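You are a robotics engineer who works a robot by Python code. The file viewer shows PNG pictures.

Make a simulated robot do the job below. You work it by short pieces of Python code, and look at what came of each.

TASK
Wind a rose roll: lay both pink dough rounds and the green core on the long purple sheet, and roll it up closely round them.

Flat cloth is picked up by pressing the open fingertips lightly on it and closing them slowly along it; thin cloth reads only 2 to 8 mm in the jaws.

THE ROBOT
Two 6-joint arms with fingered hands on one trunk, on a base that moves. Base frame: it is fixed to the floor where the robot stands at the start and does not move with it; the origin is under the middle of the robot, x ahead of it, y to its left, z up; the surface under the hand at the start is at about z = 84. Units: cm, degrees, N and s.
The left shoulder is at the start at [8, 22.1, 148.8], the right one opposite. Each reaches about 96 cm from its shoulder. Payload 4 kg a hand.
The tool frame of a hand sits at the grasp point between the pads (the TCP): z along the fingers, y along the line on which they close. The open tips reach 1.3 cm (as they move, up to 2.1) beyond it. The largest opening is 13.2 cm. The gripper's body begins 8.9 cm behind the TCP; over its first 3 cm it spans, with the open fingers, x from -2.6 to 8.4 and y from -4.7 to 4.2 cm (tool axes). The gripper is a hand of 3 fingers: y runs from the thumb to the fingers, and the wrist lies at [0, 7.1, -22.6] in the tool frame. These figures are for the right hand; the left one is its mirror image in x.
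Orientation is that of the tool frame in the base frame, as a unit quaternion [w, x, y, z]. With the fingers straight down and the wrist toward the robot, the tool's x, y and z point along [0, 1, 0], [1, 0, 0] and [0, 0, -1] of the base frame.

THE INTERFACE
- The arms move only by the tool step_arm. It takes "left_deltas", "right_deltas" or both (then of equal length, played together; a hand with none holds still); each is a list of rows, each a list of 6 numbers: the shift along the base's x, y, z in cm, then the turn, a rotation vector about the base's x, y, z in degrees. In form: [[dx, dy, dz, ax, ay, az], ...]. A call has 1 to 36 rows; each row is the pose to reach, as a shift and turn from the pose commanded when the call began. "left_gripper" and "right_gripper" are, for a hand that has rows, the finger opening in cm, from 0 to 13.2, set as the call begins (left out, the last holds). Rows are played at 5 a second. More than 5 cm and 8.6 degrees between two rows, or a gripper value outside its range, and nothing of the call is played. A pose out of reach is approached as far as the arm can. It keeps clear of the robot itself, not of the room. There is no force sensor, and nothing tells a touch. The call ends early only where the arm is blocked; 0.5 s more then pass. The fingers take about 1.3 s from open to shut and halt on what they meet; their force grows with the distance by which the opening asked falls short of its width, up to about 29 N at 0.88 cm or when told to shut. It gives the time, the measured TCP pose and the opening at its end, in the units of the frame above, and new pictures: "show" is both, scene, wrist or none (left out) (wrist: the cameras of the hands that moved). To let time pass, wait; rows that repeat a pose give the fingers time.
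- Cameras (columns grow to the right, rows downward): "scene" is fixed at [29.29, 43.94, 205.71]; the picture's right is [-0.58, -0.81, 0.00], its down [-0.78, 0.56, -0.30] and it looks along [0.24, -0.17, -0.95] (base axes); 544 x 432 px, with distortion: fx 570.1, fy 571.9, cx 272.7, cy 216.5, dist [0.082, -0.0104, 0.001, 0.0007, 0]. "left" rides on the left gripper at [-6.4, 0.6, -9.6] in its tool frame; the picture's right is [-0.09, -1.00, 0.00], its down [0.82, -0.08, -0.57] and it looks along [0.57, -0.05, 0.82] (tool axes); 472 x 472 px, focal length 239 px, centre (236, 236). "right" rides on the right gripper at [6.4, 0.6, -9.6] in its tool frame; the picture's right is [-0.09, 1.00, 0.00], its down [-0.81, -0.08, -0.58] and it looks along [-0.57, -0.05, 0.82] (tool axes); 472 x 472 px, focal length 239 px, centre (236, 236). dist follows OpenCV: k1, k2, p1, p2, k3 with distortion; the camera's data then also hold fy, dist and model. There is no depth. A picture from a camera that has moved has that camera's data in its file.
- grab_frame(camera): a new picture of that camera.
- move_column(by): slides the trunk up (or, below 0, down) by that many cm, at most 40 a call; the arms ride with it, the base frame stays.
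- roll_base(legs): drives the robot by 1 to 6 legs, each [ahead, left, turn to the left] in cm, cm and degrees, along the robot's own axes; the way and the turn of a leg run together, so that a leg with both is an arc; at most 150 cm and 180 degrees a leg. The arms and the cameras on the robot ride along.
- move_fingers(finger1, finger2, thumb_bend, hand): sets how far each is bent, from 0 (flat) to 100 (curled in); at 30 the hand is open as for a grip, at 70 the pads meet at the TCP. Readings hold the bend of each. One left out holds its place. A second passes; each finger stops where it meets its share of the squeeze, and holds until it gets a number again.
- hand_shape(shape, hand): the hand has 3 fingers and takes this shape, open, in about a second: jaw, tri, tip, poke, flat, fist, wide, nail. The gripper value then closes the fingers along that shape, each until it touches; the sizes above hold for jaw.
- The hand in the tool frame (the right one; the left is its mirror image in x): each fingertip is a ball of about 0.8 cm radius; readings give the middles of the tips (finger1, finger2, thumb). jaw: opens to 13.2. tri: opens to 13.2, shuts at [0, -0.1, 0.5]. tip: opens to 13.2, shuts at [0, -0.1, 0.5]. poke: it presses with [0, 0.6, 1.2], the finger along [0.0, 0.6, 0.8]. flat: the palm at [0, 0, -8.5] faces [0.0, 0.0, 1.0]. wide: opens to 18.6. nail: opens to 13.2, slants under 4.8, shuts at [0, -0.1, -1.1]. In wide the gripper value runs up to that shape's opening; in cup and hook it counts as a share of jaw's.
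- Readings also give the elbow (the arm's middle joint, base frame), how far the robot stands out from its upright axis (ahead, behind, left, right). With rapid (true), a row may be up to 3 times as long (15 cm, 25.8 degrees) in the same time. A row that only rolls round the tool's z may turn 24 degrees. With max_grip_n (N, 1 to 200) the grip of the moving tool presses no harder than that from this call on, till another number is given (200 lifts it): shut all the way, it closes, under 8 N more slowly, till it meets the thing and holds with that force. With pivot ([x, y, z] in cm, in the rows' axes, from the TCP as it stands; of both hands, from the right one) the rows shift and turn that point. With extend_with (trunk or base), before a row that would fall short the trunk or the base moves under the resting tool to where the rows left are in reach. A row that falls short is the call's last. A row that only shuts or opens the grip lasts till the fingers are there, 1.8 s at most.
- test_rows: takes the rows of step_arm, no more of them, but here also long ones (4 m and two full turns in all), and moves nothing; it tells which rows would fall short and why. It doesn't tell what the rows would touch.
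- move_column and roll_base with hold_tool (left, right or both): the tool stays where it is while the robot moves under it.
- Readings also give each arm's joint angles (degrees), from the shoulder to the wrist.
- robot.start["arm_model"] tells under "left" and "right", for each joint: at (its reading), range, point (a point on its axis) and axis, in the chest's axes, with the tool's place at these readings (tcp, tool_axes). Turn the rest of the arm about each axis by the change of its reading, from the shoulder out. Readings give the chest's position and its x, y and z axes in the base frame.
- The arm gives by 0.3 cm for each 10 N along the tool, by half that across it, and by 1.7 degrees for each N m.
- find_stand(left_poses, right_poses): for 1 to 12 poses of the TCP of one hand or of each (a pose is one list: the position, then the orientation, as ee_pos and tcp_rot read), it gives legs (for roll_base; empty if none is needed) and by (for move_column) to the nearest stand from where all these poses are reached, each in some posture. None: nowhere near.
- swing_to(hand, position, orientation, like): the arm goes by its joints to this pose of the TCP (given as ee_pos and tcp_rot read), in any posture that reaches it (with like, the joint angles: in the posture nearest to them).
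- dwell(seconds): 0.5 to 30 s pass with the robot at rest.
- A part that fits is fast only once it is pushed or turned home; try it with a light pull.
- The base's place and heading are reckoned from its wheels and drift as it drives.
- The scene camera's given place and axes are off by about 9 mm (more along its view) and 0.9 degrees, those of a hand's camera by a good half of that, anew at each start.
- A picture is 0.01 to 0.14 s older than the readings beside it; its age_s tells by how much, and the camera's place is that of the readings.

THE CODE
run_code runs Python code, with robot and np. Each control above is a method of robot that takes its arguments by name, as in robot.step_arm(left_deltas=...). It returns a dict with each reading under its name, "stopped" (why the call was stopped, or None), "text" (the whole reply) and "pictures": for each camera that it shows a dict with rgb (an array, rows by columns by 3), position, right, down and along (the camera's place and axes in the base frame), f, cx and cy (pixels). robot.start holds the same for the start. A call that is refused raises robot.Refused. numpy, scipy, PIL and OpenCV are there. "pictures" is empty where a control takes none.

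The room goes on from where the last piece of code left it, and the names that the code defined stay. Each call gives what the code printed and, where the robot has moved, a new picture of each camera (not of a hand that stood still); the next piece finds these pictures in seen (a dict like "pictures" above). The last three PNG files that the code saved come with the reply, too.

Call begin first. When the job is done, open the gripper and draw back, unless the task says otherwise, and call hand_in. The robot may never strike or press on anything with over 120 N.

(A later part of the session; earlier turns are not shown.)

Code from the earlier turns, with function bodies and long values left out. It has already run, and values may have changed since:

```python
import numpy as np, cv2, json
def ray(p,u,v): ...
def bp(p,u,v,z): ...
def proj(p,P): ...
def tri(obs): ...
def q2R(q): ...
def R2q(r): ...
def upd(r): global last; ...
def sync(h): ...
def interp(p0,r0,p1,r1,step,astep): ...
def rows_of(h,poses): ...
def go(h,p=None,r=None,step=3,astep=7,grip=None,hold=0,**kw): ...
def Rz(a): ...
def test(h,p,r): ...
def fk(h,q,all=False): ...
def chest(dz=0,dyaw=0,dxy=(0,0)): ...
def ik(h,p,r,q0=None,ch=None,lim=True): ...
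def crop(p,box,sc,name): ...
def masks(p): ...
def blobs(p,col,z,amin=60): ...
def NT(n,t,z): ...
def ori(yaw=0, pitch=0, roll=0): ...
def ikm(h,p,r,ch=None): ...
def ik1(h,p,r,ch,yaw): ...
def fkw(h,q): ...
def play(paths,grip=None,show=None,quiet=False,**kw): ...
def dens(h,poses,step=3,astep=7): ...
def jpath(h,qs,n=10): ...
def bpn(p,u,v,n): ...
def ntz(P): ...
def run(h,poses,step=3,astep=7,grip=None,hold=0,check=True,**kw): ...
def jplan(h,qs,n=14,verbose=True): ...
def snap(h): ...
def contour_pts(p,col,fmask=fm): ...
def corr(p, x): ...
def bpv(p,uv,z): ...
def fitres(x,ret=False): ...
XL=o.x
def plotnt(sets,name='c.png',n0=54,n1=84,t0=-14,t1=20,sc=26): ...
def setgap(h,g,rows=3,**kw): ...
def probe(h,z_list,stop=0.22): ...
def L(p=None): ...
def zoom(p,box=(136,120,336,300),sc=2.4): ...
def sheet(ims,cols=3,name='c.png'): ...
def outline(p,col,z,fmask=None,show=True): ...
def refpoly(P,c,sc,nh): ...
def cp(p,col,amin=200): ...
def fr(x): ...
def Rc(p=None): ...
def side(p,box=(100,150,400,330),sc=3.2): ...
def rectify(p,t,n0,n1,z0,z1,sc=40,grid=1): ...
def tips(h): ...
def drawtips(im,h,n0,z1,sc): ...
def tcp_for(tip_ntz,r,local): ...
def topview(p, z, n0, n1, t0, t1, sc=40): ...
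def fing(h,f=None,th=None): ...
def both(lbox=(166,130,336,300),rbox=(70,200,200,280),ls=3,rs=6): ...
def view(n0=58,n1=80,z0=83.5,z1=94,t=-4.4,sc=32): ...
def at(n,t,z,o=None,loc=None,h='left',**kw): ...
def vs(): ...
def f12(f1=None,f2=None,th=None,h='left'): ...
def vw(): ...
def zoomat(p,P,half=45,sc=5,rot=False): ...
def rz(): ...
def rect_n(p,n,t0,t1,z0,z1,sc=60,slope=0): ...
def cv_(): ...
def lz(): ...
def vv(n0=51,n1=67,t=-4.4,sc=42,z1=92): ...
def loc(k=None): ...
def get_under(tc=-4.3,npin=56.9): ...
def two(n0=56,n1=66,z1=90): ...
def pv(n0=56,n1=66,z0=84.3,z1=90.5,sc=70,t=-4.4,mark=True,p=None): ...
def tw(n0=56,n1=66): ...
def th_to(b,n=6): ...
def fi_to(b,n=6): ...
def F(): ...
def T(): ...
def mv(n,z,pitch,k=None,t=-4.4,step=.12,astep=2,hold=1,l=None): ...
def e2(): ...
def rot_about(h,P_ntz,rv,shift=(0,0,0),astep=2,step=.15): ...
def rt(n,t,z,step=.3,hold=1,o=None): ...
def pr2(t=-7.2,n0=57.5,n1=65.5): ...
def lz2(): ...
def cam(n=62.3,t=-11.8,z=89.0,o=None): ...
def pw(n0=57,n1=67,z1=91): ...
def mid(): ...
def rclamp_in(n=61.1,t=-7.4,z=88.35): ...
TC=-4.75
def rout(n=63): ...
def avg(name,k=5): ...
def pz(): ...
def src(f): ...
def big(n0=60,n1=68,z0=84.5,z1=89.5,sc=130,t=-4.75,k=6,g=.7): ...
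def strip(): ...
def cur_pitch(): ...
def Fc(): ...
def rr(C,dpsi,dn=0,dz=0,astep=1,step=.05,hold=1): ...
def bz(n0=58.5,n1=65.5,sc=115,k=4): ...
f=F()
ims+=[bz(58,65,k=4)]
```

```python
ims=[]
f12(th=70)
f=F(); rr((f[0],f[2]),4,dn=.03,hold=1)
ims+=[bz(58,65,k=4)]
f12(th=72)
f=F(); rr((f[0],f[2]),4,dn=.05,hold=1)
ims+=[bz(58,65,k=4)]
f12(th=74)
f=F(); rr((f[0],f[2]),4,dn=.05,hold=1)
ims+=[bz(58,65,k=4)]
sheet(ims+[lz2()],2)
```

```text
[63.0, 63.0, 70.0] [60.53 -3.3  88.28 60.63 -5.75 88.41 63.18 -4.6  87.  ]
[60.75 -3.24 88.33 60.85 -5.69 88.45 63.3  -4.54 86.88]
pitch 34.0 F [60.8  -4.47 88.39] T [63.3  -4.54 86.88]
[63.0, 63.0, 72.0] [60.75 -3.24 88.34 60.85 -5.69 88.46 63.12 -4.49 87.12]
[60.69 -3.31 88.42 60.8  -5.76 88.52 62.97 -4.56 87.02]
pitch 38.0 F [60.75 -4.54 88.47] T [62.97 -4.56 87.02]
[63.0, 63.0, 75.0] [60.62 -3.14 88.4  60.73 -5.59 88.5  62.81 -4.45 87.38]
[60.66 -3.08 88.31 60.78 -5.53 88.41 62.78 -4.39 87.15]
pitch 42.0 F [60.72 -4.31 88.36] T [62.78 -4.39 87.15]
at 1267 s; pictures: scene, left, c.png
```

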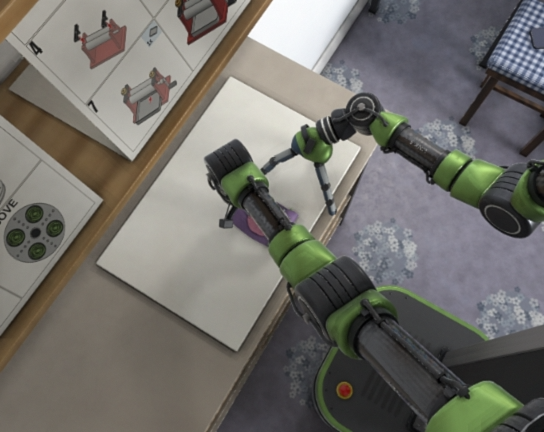

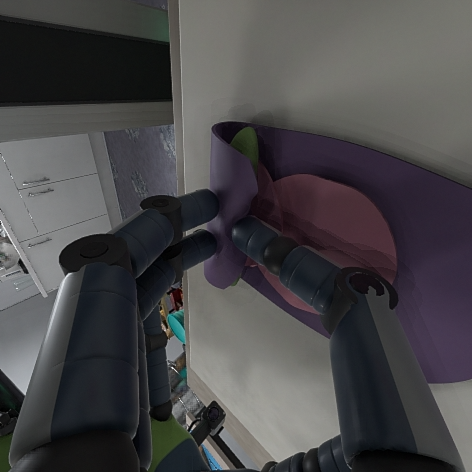

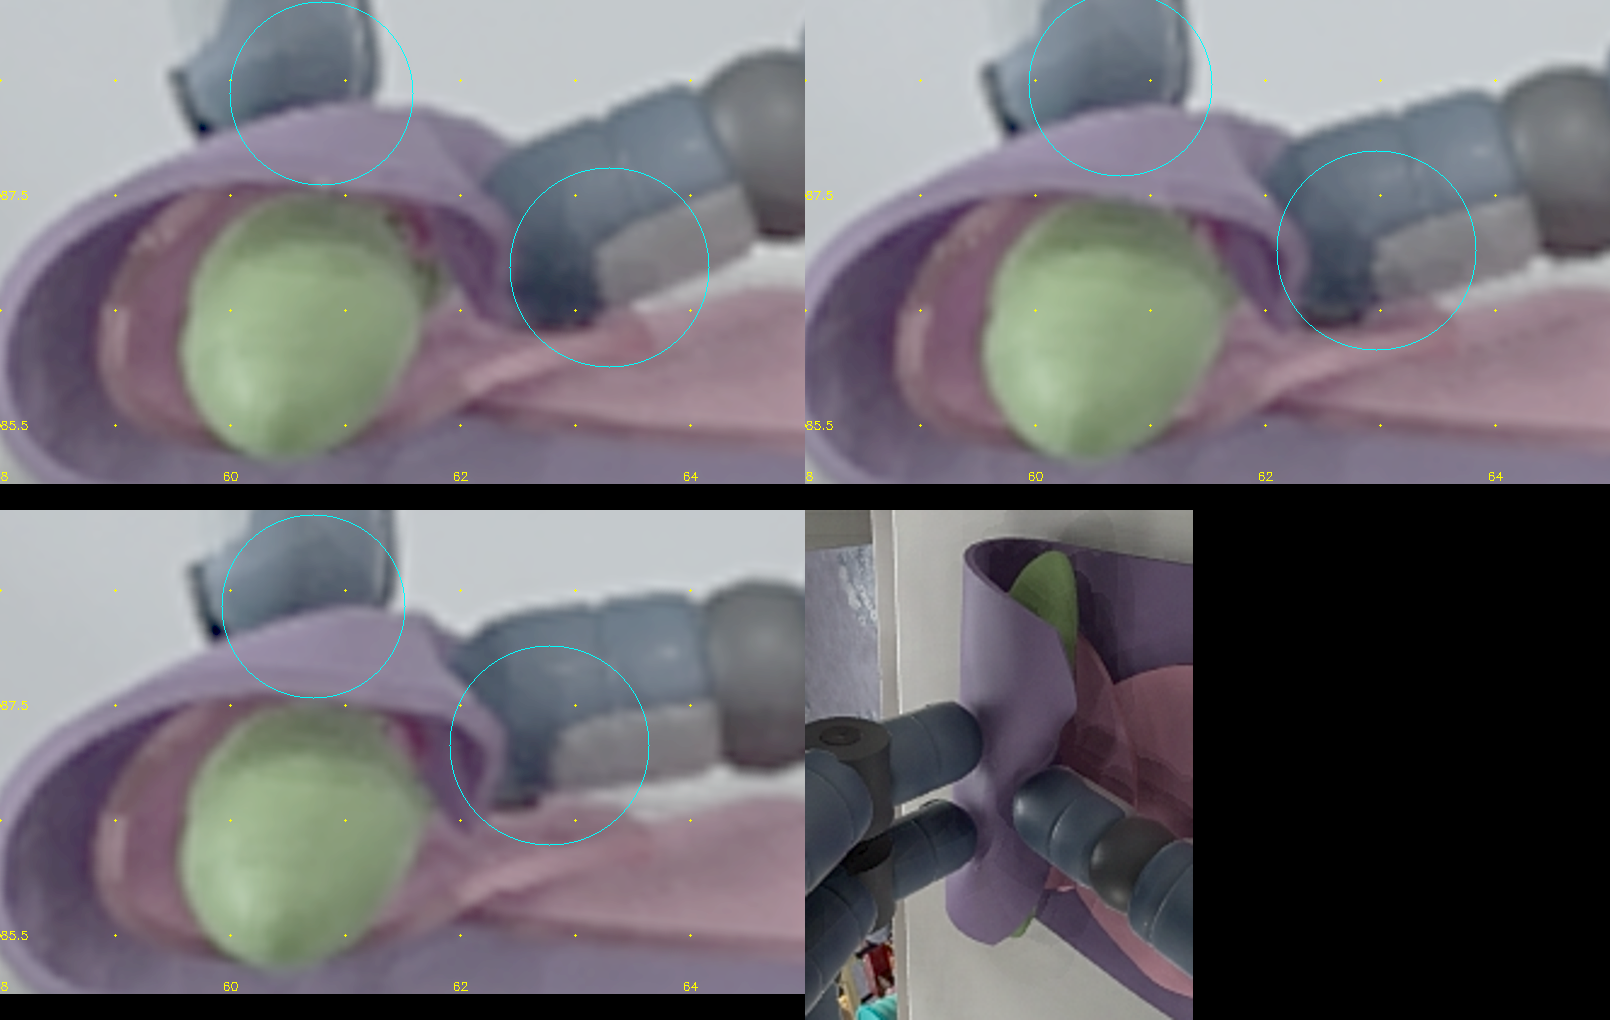

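```python
ims=[]
for i in range(3):
    rr((61,86.7),1 if i<2 else 0,dn=.2,dz=-.02)
    ims+=[bz(58.5,65.5,k=5)]
sheet(ims+[lz2()],2)
```

```text
[60.99 -3.33 88.34 61.12 -5.78 88.43 63.05 -4.63 87.19]
pitch 43.0 F [61.06 -4.55 88.38] T [63.05 -4.63 87.19]
[61.27 -3.26 88.22 61.39 -5.71 88.32 63.31 -4.57 87.06]
pitch 44.0 F [61.33 -4.49 88.27] T [63.31 -4.57 87.06]
[61.36 -3.25 88.19 61.48 -5.7  88.28 63.39 -4.56 87.01]
pitch 44.0 F [61.42 -4.48 88.23] T [63.39 -4.56 87.01]
at 1271 s; pictures: scene, left, c.png
```

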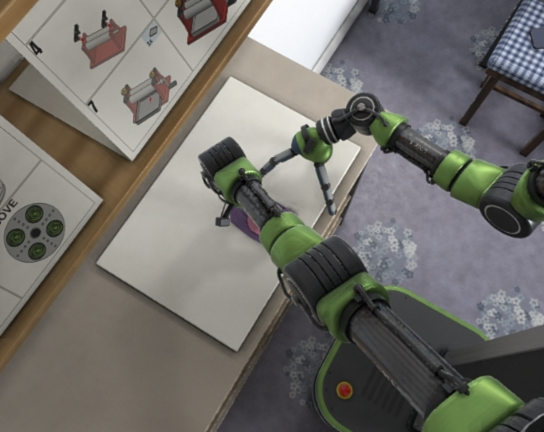

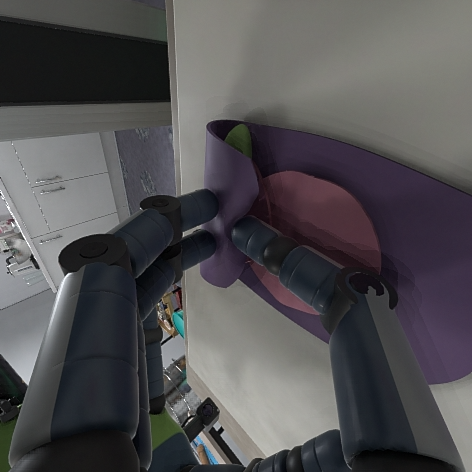

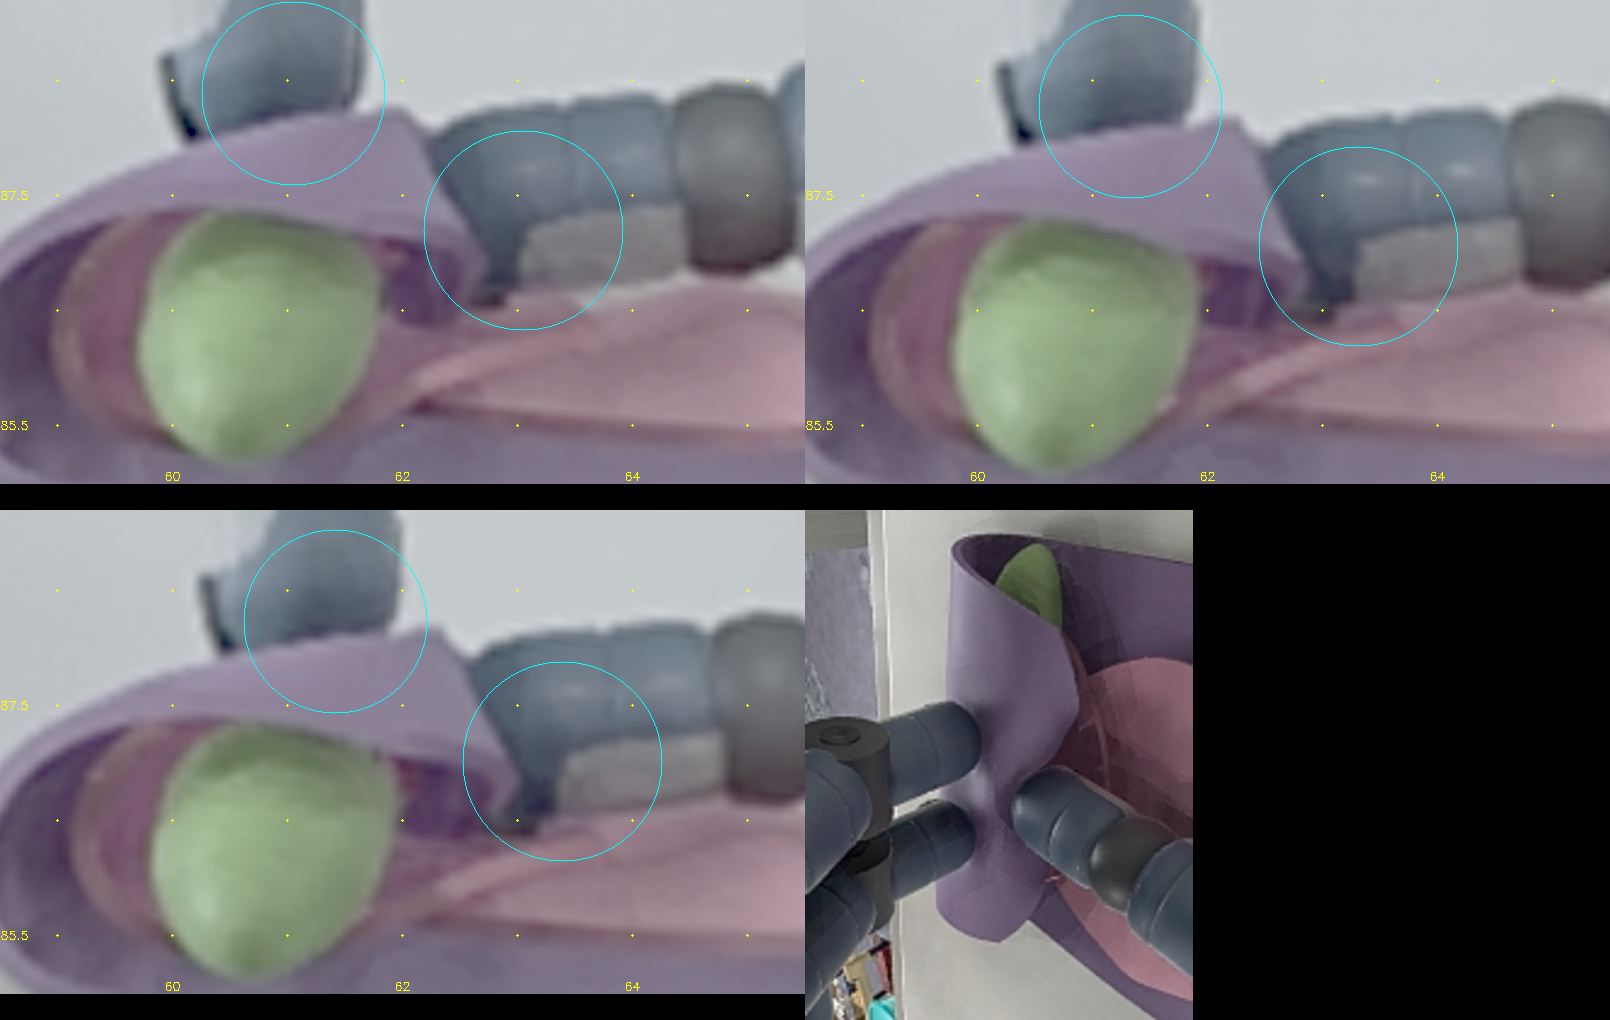

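```python
ims=[]
cam(62.9,-10.3,88.4)
ims+=[big(60.5,64.5,85.5,88.3,200,k=10,g=.55)]
cam(65.2,-10.3,88.4)
ims+=[big(60.5,64.5,85.5,88.3,200,k=10,g=.55)]
sheet(ims,2)
```

```text
cam [ 62.35 -20.62  88.2 ] [ 52.56 -12.12  88.03  52.6  -11.02  90.1   70.83 -10.36  88.33]
cam [ 64.66 -20.43  88.14] [ 54.78 -12.01  88.09  54.82 -10.9   90.16  73.05 -10.25  88.43]
at 1273 s; pictures: scene, right, c.png
```

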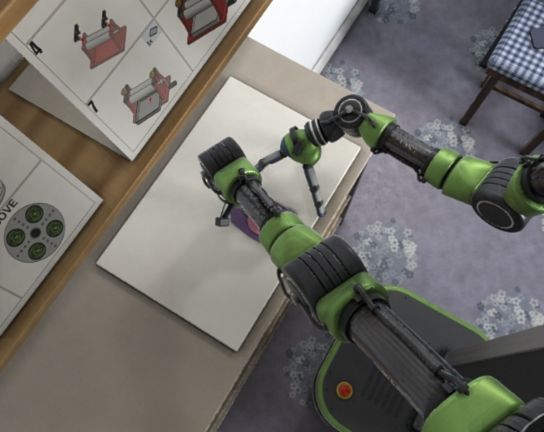

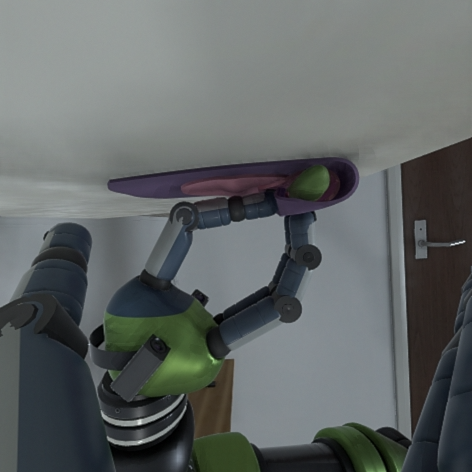

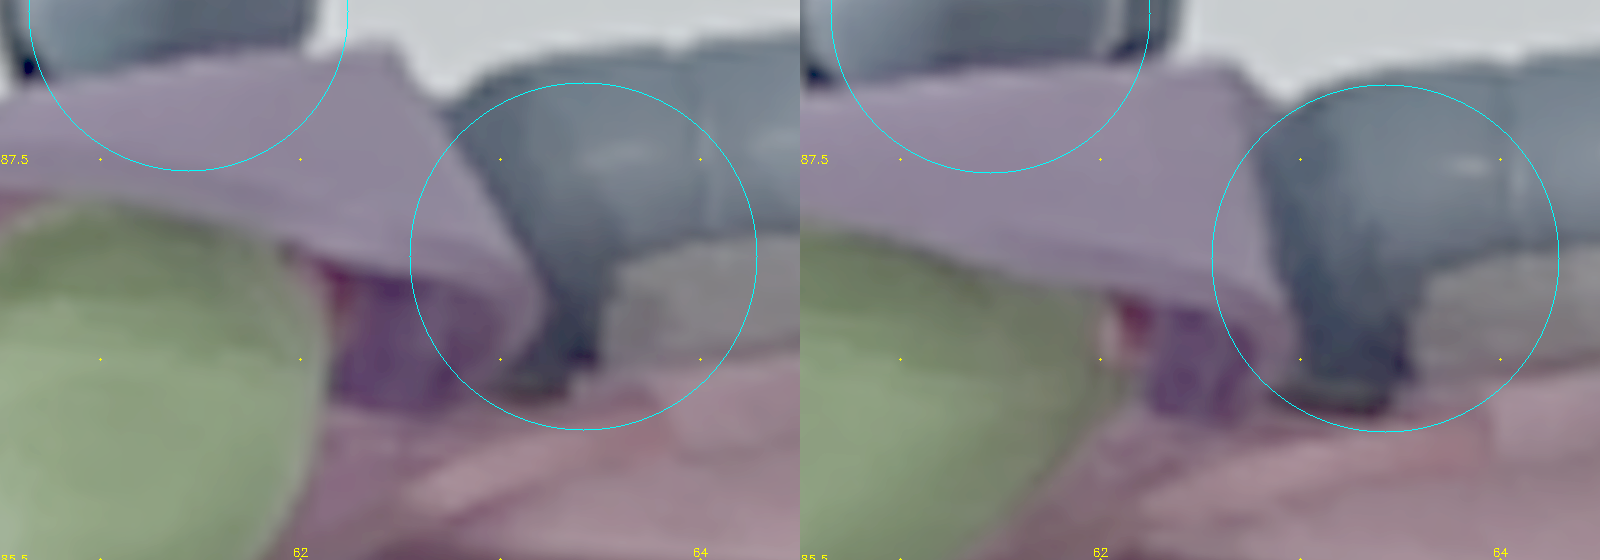

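```python
cam(64.2,-10.6,88.4)
ims=[]
rr((61.3,86.7),0,dn=.3,dz=.05)
f12(th=73)
ims+=[bz(59,66,k=5)]
rr((61.5,86.7),0,dn=.35,dz=.02)
ims+=[bz(59,66,k=5)]
f=F(); rr((f[0],f[2]),-4,dn=.2,hold=0); f12(th=71)
ims+=[bz(59,66,k=5)]
sheet(ims+[lz2()],2)
```

```text
cam [ 63.65 -20.77  88.11] [ 53.85 -12.32  87.94  53.89 -11.21  90.01  72.12 -10.54  88.28]
[61.69 -3.22 88.34 61.82 -5.67 88.43 63.73 -4.53 87.16]
pitch 44.0 F [61.76 -4.45 88.38] T [63.73 -4.53 87.16]
[63.0, 63.0, 73.0] [61.7  -3.23 88.33 61.83 -5.68 88.42 63.76 -4.51 87.  ]
[61.99 -3.28 88.41 62.11 -5.73 88.5  64.04 -4.57 87.08]
pitch 44.0 F [62.05 -4.51 88.45] T [64.04 -4.57 87.08]
[62.2  -3.24 88.39 62.32 -5.69 88.49 64.35 -4.53 87.2 ]
pitch 40.0 F [62.26 -4.46 88.44] T [64.35 -4.53 87.2 ]
[63.0, 63.0, 71.0] [62.19 -3.24 88.38 62.31 -5.69 88.48 64.51 -4.48 86.9 ]
at 1281 s; pictures: scene, right, left, c.png
```

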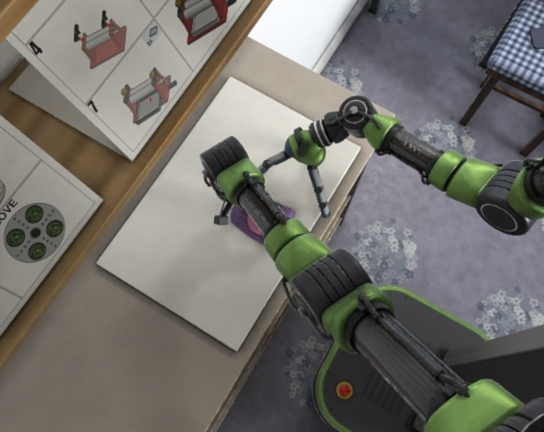

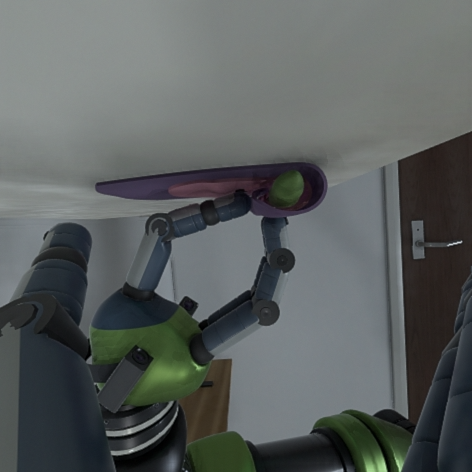

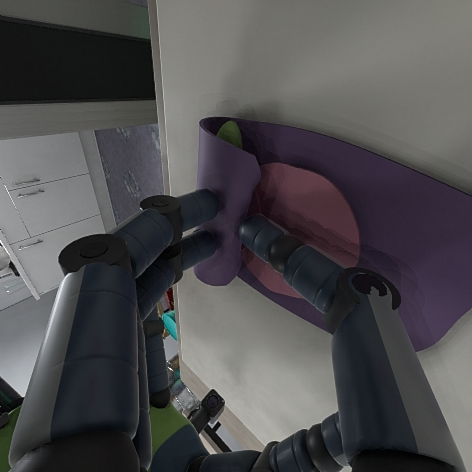

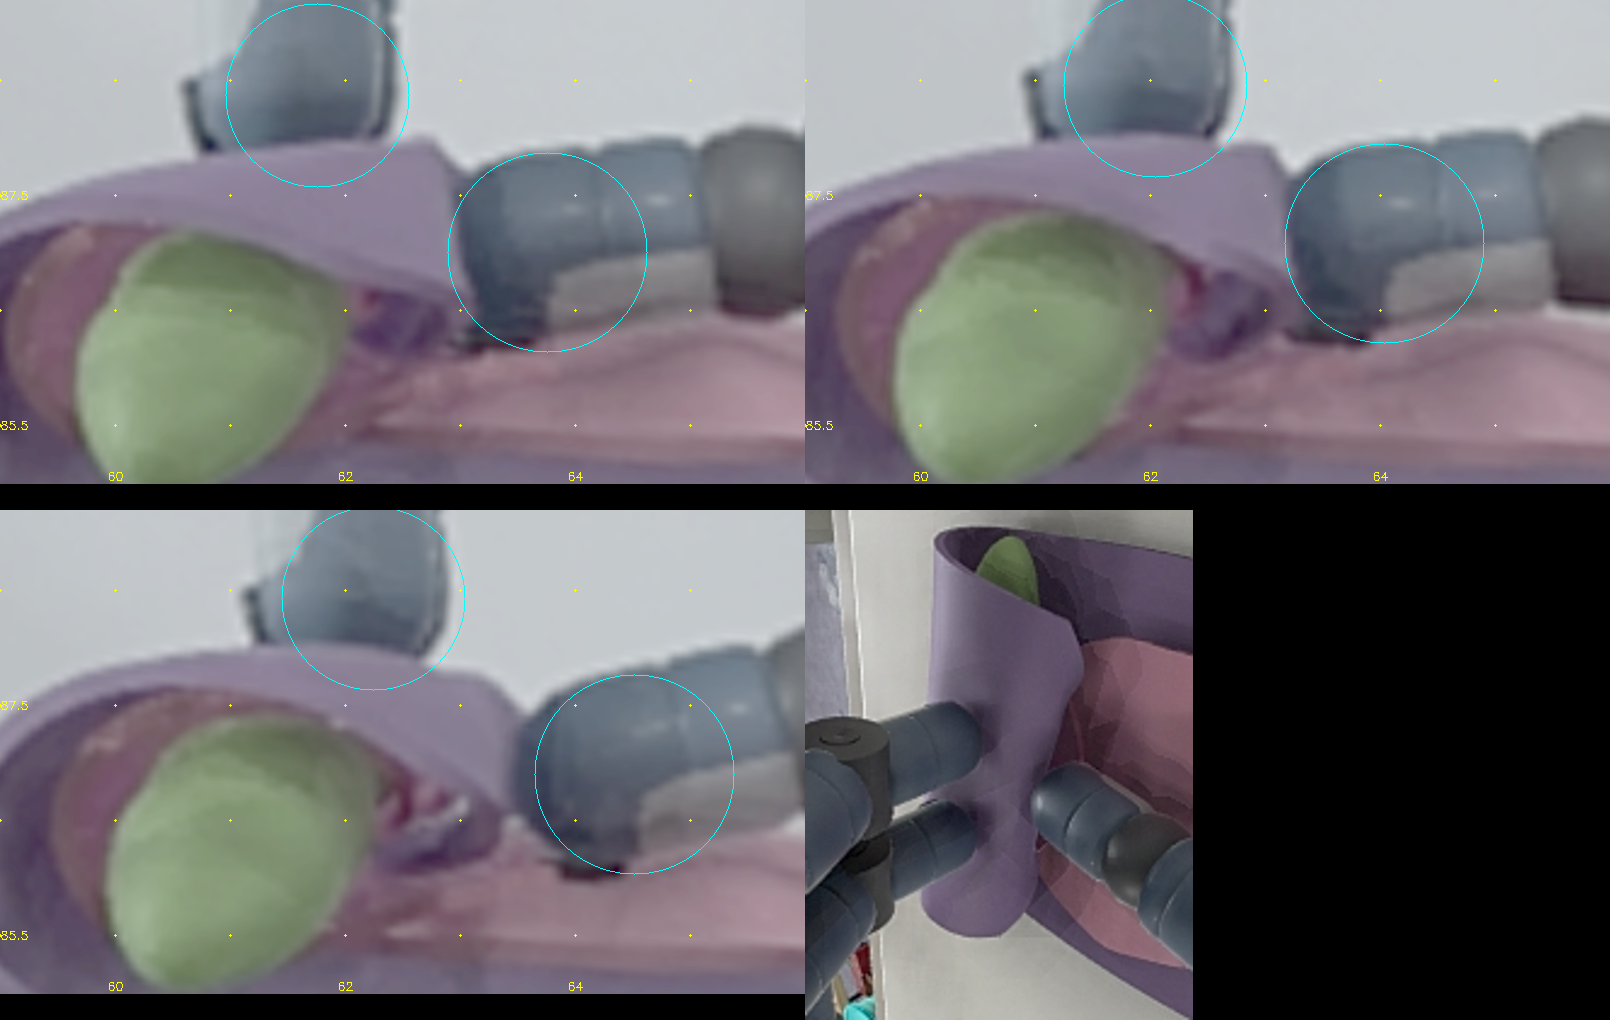

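```python
ims=[]
f=F(); rr((f[0],f[2]),-10,dn=.3,dz=.02)
f12(th=68)
ims+=[bz(59,66,k=3)]
f=F(); rr((f[0],f[2]),-10,dn=.4,dz=.03)
f12(th=65)
ims+=[bz(59,66,k=3)]
f=F(); rr((f[0],f[2]),-4,dn=.45,dz=.0)
ims+=[bz(59,66,k=3)]
sheet(ims+[lz2()],2)
```

```text
[62.52 -3.19 88.31 62.63 -5.64 88.44 65.   -4.46 87.17]
pitch 30.0 F [62.57 -4.41 88.37] T [65.   -4.46 87.17]
[63.0, 63.0, 67.0] [62.57 -3.18 88.34 62.68 -5.63 88.47 65.45 -4.39 86.97]
[62.89 -3.21 88.38 62.97 -5.66 88.52 65.96 -4.43 87.53]
pitch 20.0 F [62.93 -4.44 88.45] T [65.96 -4.43 87.53]
[63.0, 63.0, 64.0] [62.95 -3.19 88.52 63.03 -5.64 88.66 66.51 -4.56 87.48]
[63.39 -3.15 88.44 63.46 -5.6  88.58 67.01 -4.52 87.63]
pitch 16.0 F [63.42 -4.38 88.51] T [67.01 -4.52 87.63]
at 1290 s; pictures: scene, left, c.png
```

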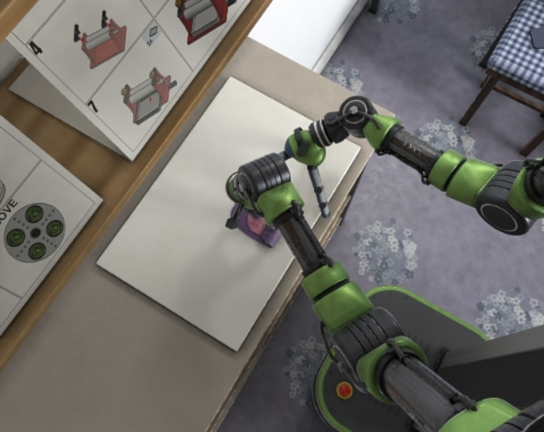

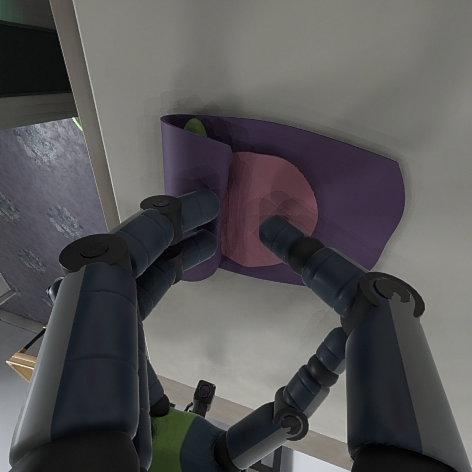

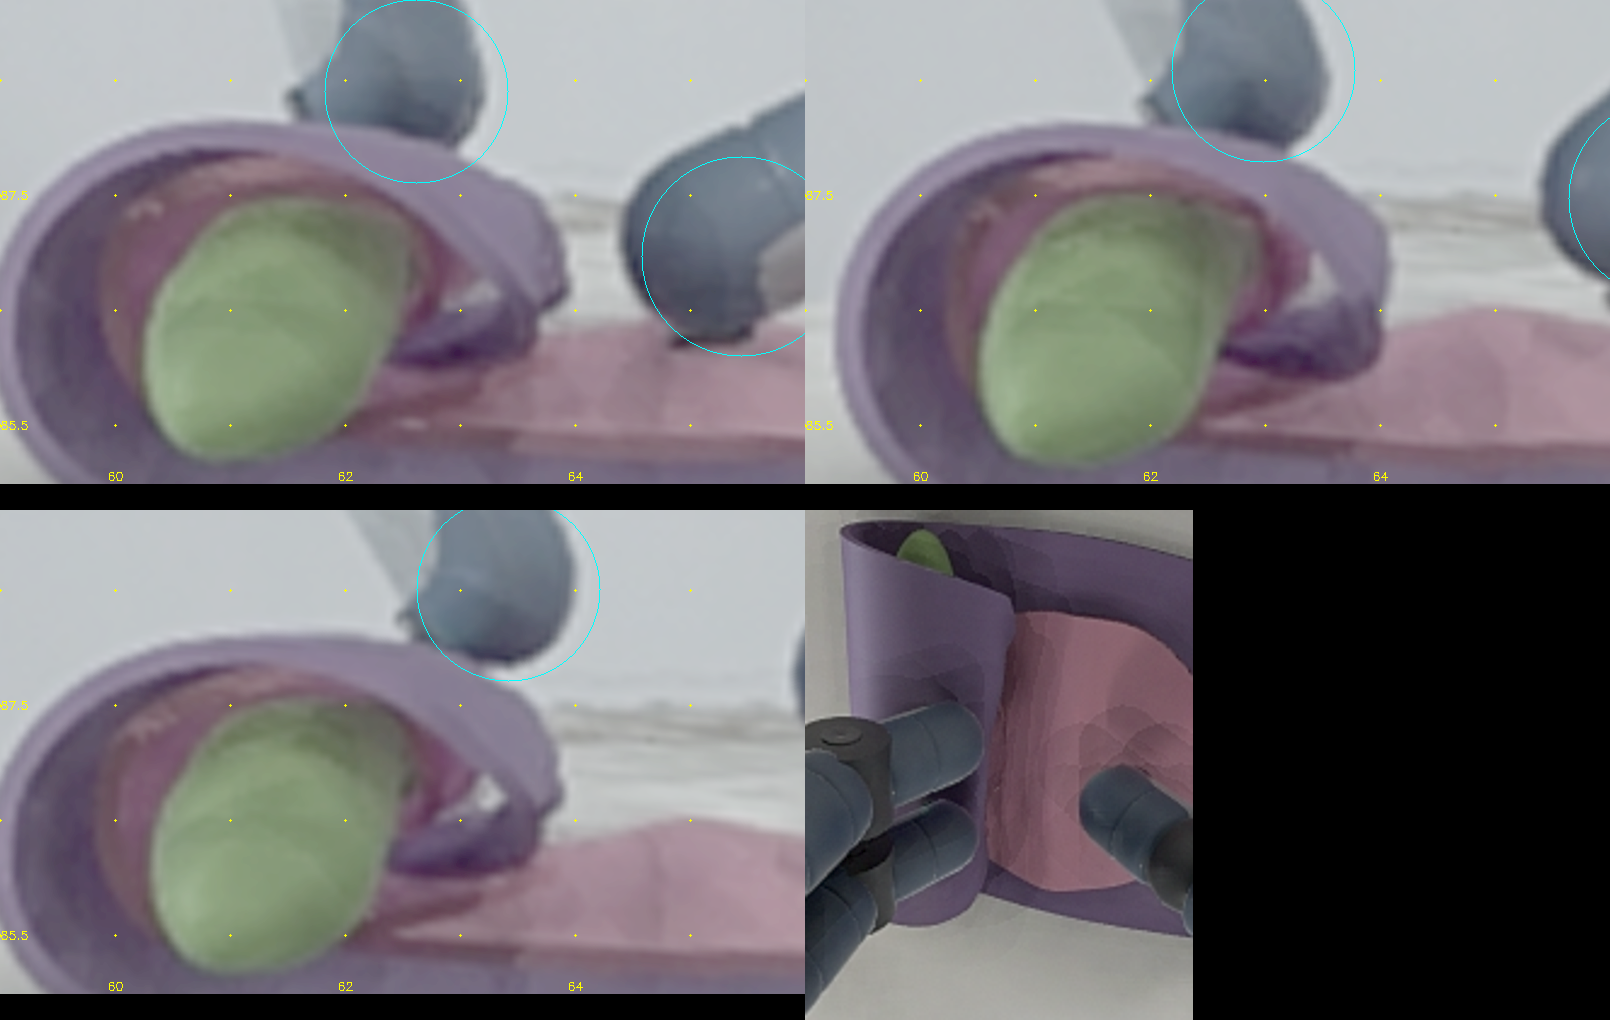

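```python
rclamp_in(61.85,-7.7,88.5)
a=pv(58,67,84.3,91,70,t=-7)
mv(62.6,90.6,10,t=TC,step=.2)
p=corr(avg('left',5),XL)
sheet([a,zoom(p,(146,110,306,320),4)],2)
```

```text
right thumb [62.12 -8.64 89.83] f2 [50.86 -9.46 91.86]
right thumb [62.1  -7.78 89.07] f2 [50.84 -8.58 91.12]
right thumb [62.   -7.72 88.51] f2 [50.74 -8.5  90.4 ]
bend [63.0, 63.0, 64.0] F [62.56 -4.65 90.38] T [66.22 -4.81 89.89]
at 1301 s; pictures: scene, right, left, c.png
```

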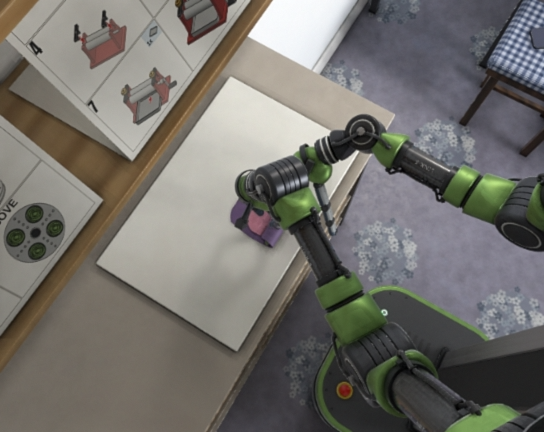

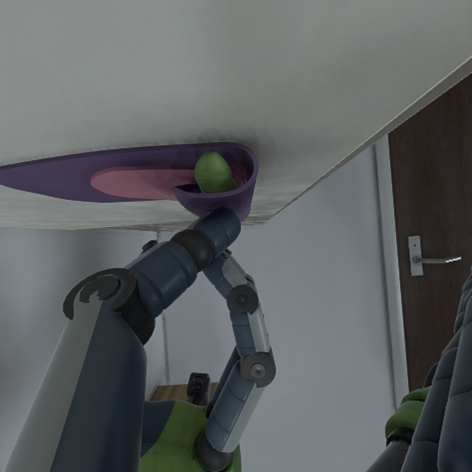

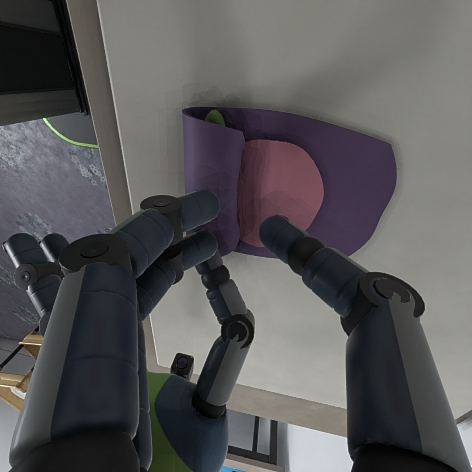

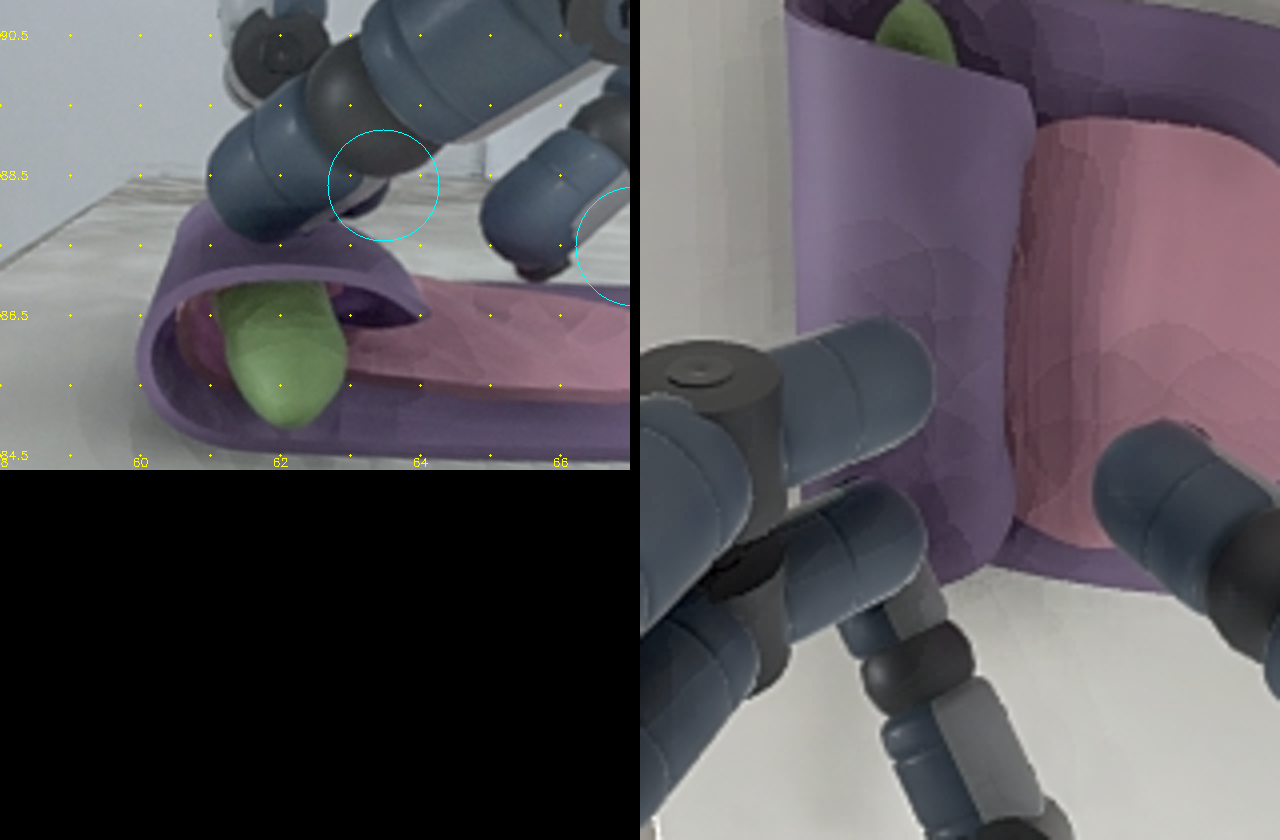

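```python
mv(59.6,90.0,3,t=TC,step=.3)
th_to(58)
p=corr(avg('left',4),XL); a=zoom(p,(166,100,346,320),3)
mv(59.7,88.6,3,t=TC,step=.15)
mv(60.25,88.08,3,t=TC,step=.08,hold=2)
b=pv(58,67,84.3,91,70,t=-7)
rout(62.8)
sheet([a,b,big(58,67,84.5,89.5,90,k=4),lz2()],2)
```

```text
bend [63.0, 63.0, 64.0] F [59.64 -4.47 89.72] T [63.33 -4.61 89.68]
[63.0, 63.0, 57.0] [[-1.26, 2.02, 0.63], [1.19, 1.98, 0.47], [-0.07, -3.09, 0.34]] [59.62 -3.25 89.63 59.66 -5.7  89.78 64.73 -4.47 89.65]
bend [63.0, 63.0, 57.0] F [59.65 -4.63 88.44] T [64.74 -4.63 88.39]
bend [63.0, 63.0, 57.0] F [60.26 -4.67 87.8 ] T [65.35 -4.67 87.74]
right thumb [62.28 -8.18 89.54] f2 [51.03 -8.96 91.47]
right thumb [ 62.5  -12.43  89.86] f2 [ 51.24 -13.18  91.77]
cam [ 62.33 -21.99  88.75] [ 52.47 -13.57  88.69  52.51 -12.47  90.75  70.84 -11.7   88.93]
at 1322 s; pictures: scene, right, left, c.png
```

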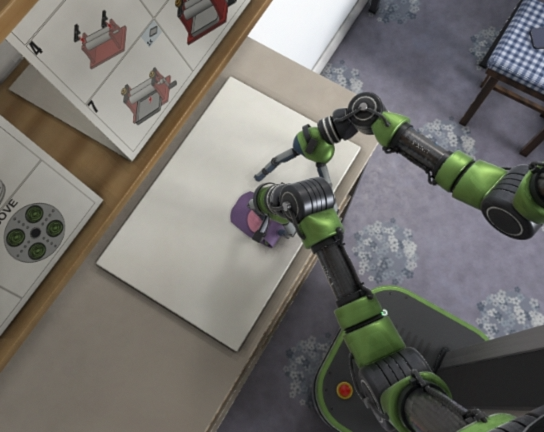

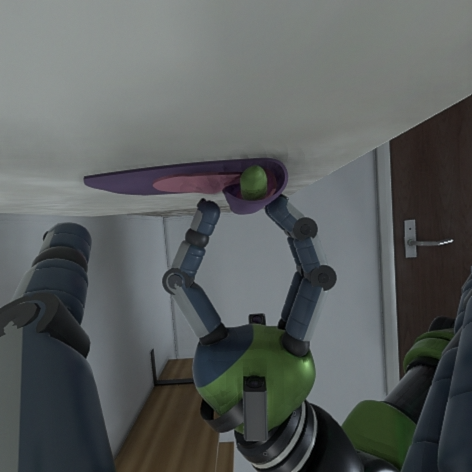

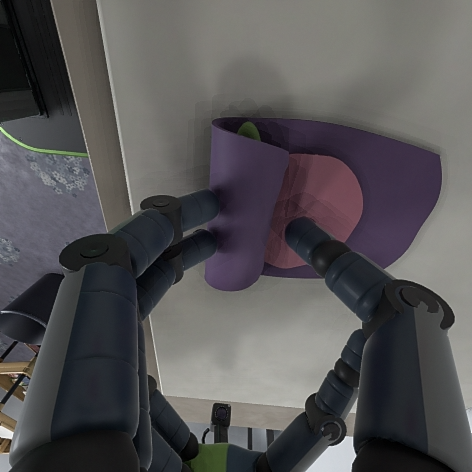

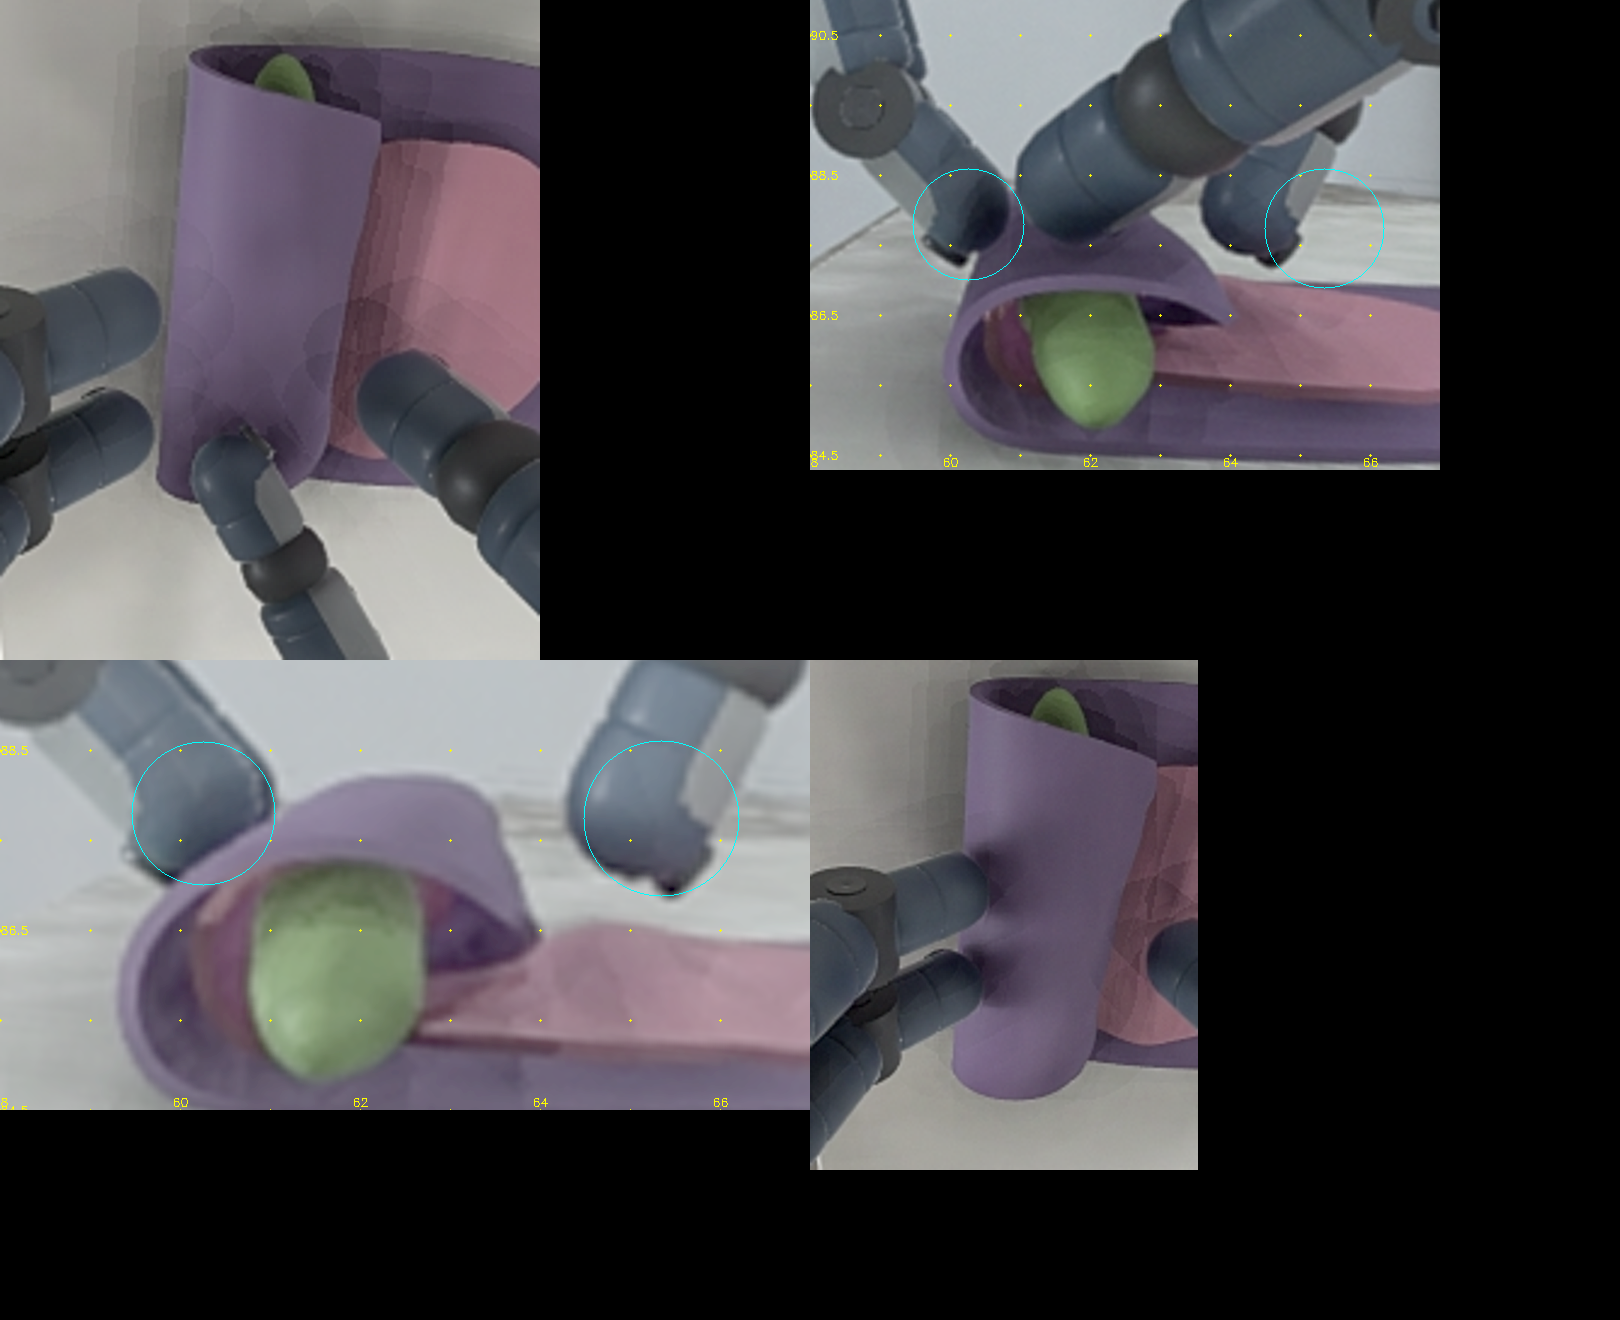

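```python
def stroke_pts(nc,zc0,zc1,D,th0,th1,p0,p1,rb=1.05,N=4):
    r=D-.8; out=[]
    for i in range(N+1):
        s=i/N; th=th0+(th1-th0)*s; ps=p0+(p1-p0)*s
        dphi=np.radians((D*(th-th0)-.8*(ps-p0))/r); c=nc+rb*dphi; zc=zc0+(zc1-zc0)*s
        out.append((c-D*np.sin(np.radians(th)),zc-D*np.cos(np.radians(th)),ps,c))
    return out
P=stroke_pts(61.8,86.7,86.85,1.88,125,188,3,18,N=6)
print(np.round(P,2))
ims=[]
for i,(n,z,ps,c) in enumerate(P[1:4]):
    mv(n+.02,z+.15,ps,t=TC,step=.07,astep=1,hold=0)
    ims+=[big(59,68,84.5,89.5,88,k=3)]
sheet(ims+[lz2()],2)
```

```text
[[60.26 87.78  3.   61.8 ]
 [60.78 88.07  5.5  62.1 ]
 [61.35 88.31  8.   62.4 ]
 [61.95 88.5  10.5  62.7 ]
 [62.58 88.63 13.   63.  ]
 [63.22 88.7  15.5  63.31]
 [63.87 88.71 18.   63.61]]
bend [63.0, 63.0, 57.0] F [60.76 -4.55 88.06] T [65.84 -4.55 87.77]
bend [63.0, 63.0, 57.0] F [61.24 -4.6  88.26] T [66.31 -4.6  87.76]
bend [63.0, 63.0, 57.0] F [62.07 -4.57 88.49] T [67.11 -4.56 87.75]
at 1328 s; pictures: scene, left, c.png
```

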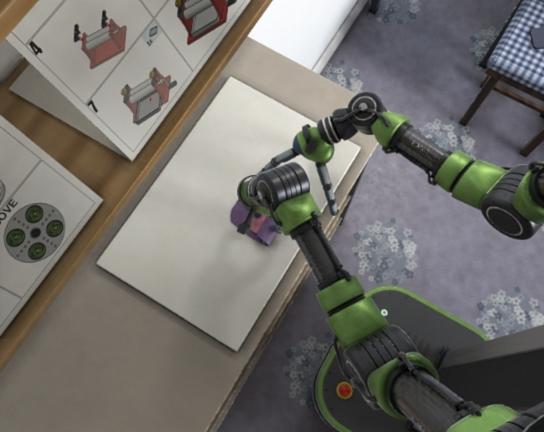

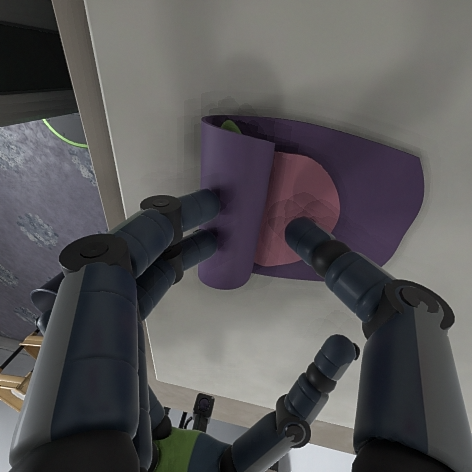

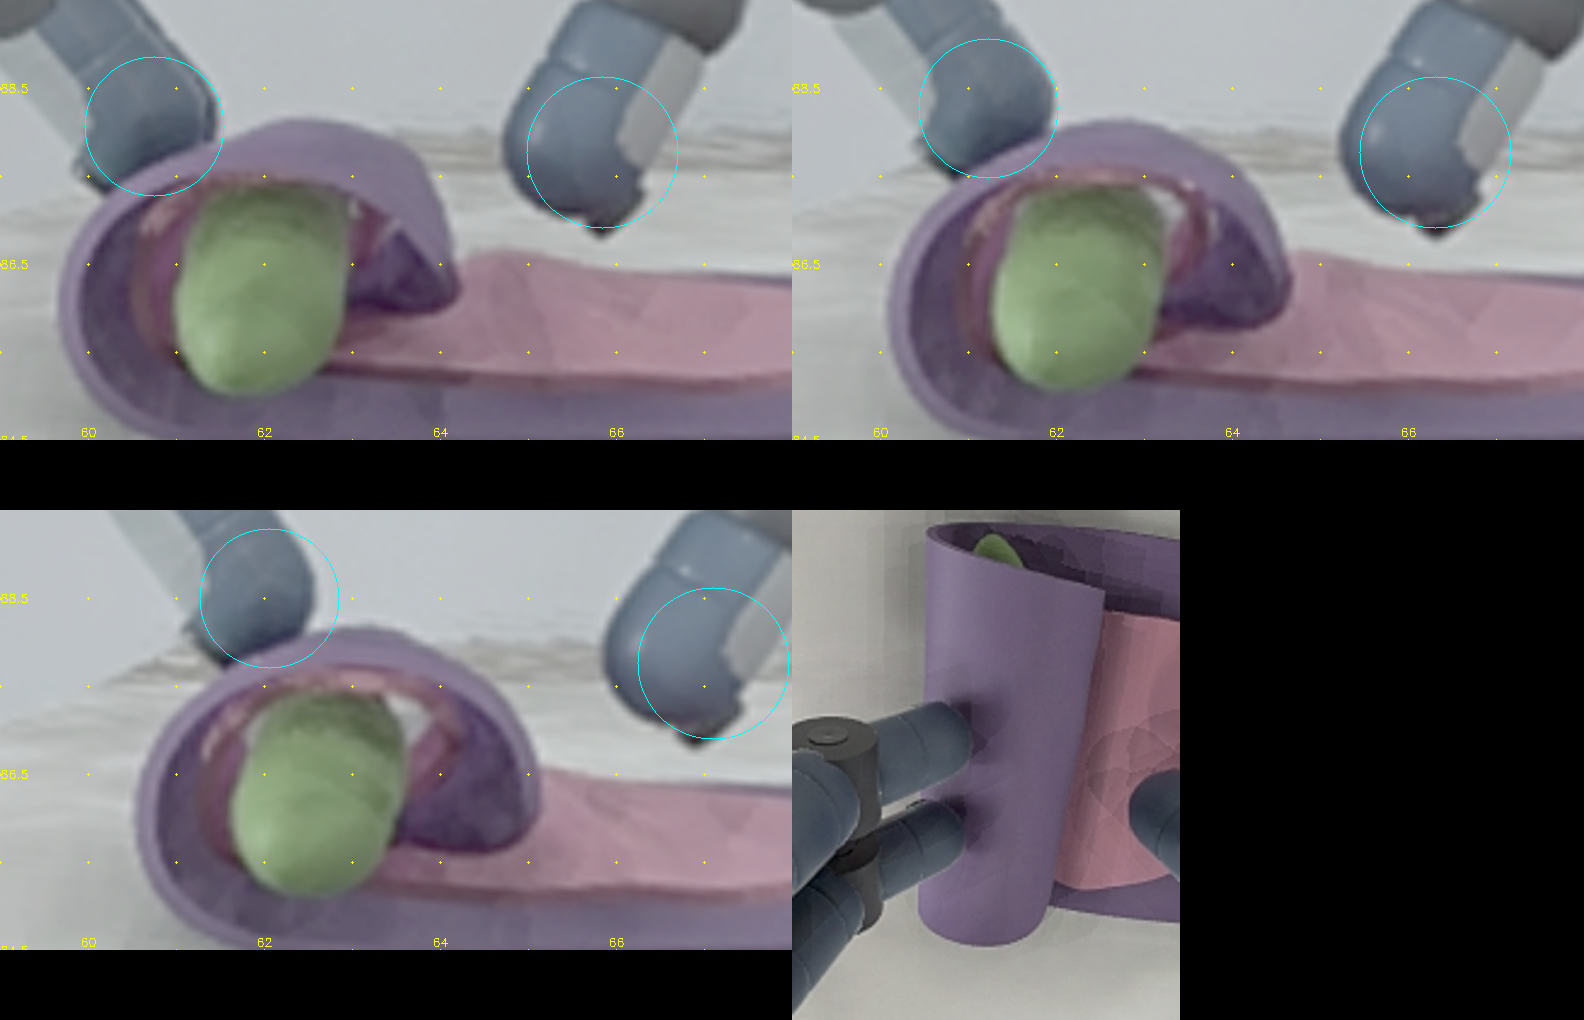

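```python
ims=[]
for i,(n,z,ps,c) in enumerate(P[4:]):
    mv(n+.02,z+.03,ps,t=TC,step=.07,astep=1,hold=0 if i<2 else 1)
    ims+=[big(59.5,68.5,84.5,89.5,88,k=3)]
sheet(ims+[lz2()],2)
```

```text
bend [63.0, 63.0, 57.0] F [62.53 -4.58 88.43] T [67.54 -4.58 87.48]
bend [63.0, 63.0, 57.0] F [63.14 -4.55 88.48] T [68.1  -4.55 87.32]
bend [63.0, 63.0, 57.0] F [63.72 -4.74 88.52] T [68.63 -4.73 87.16]
at 1336 s; pictures: scene, left, c.png
```

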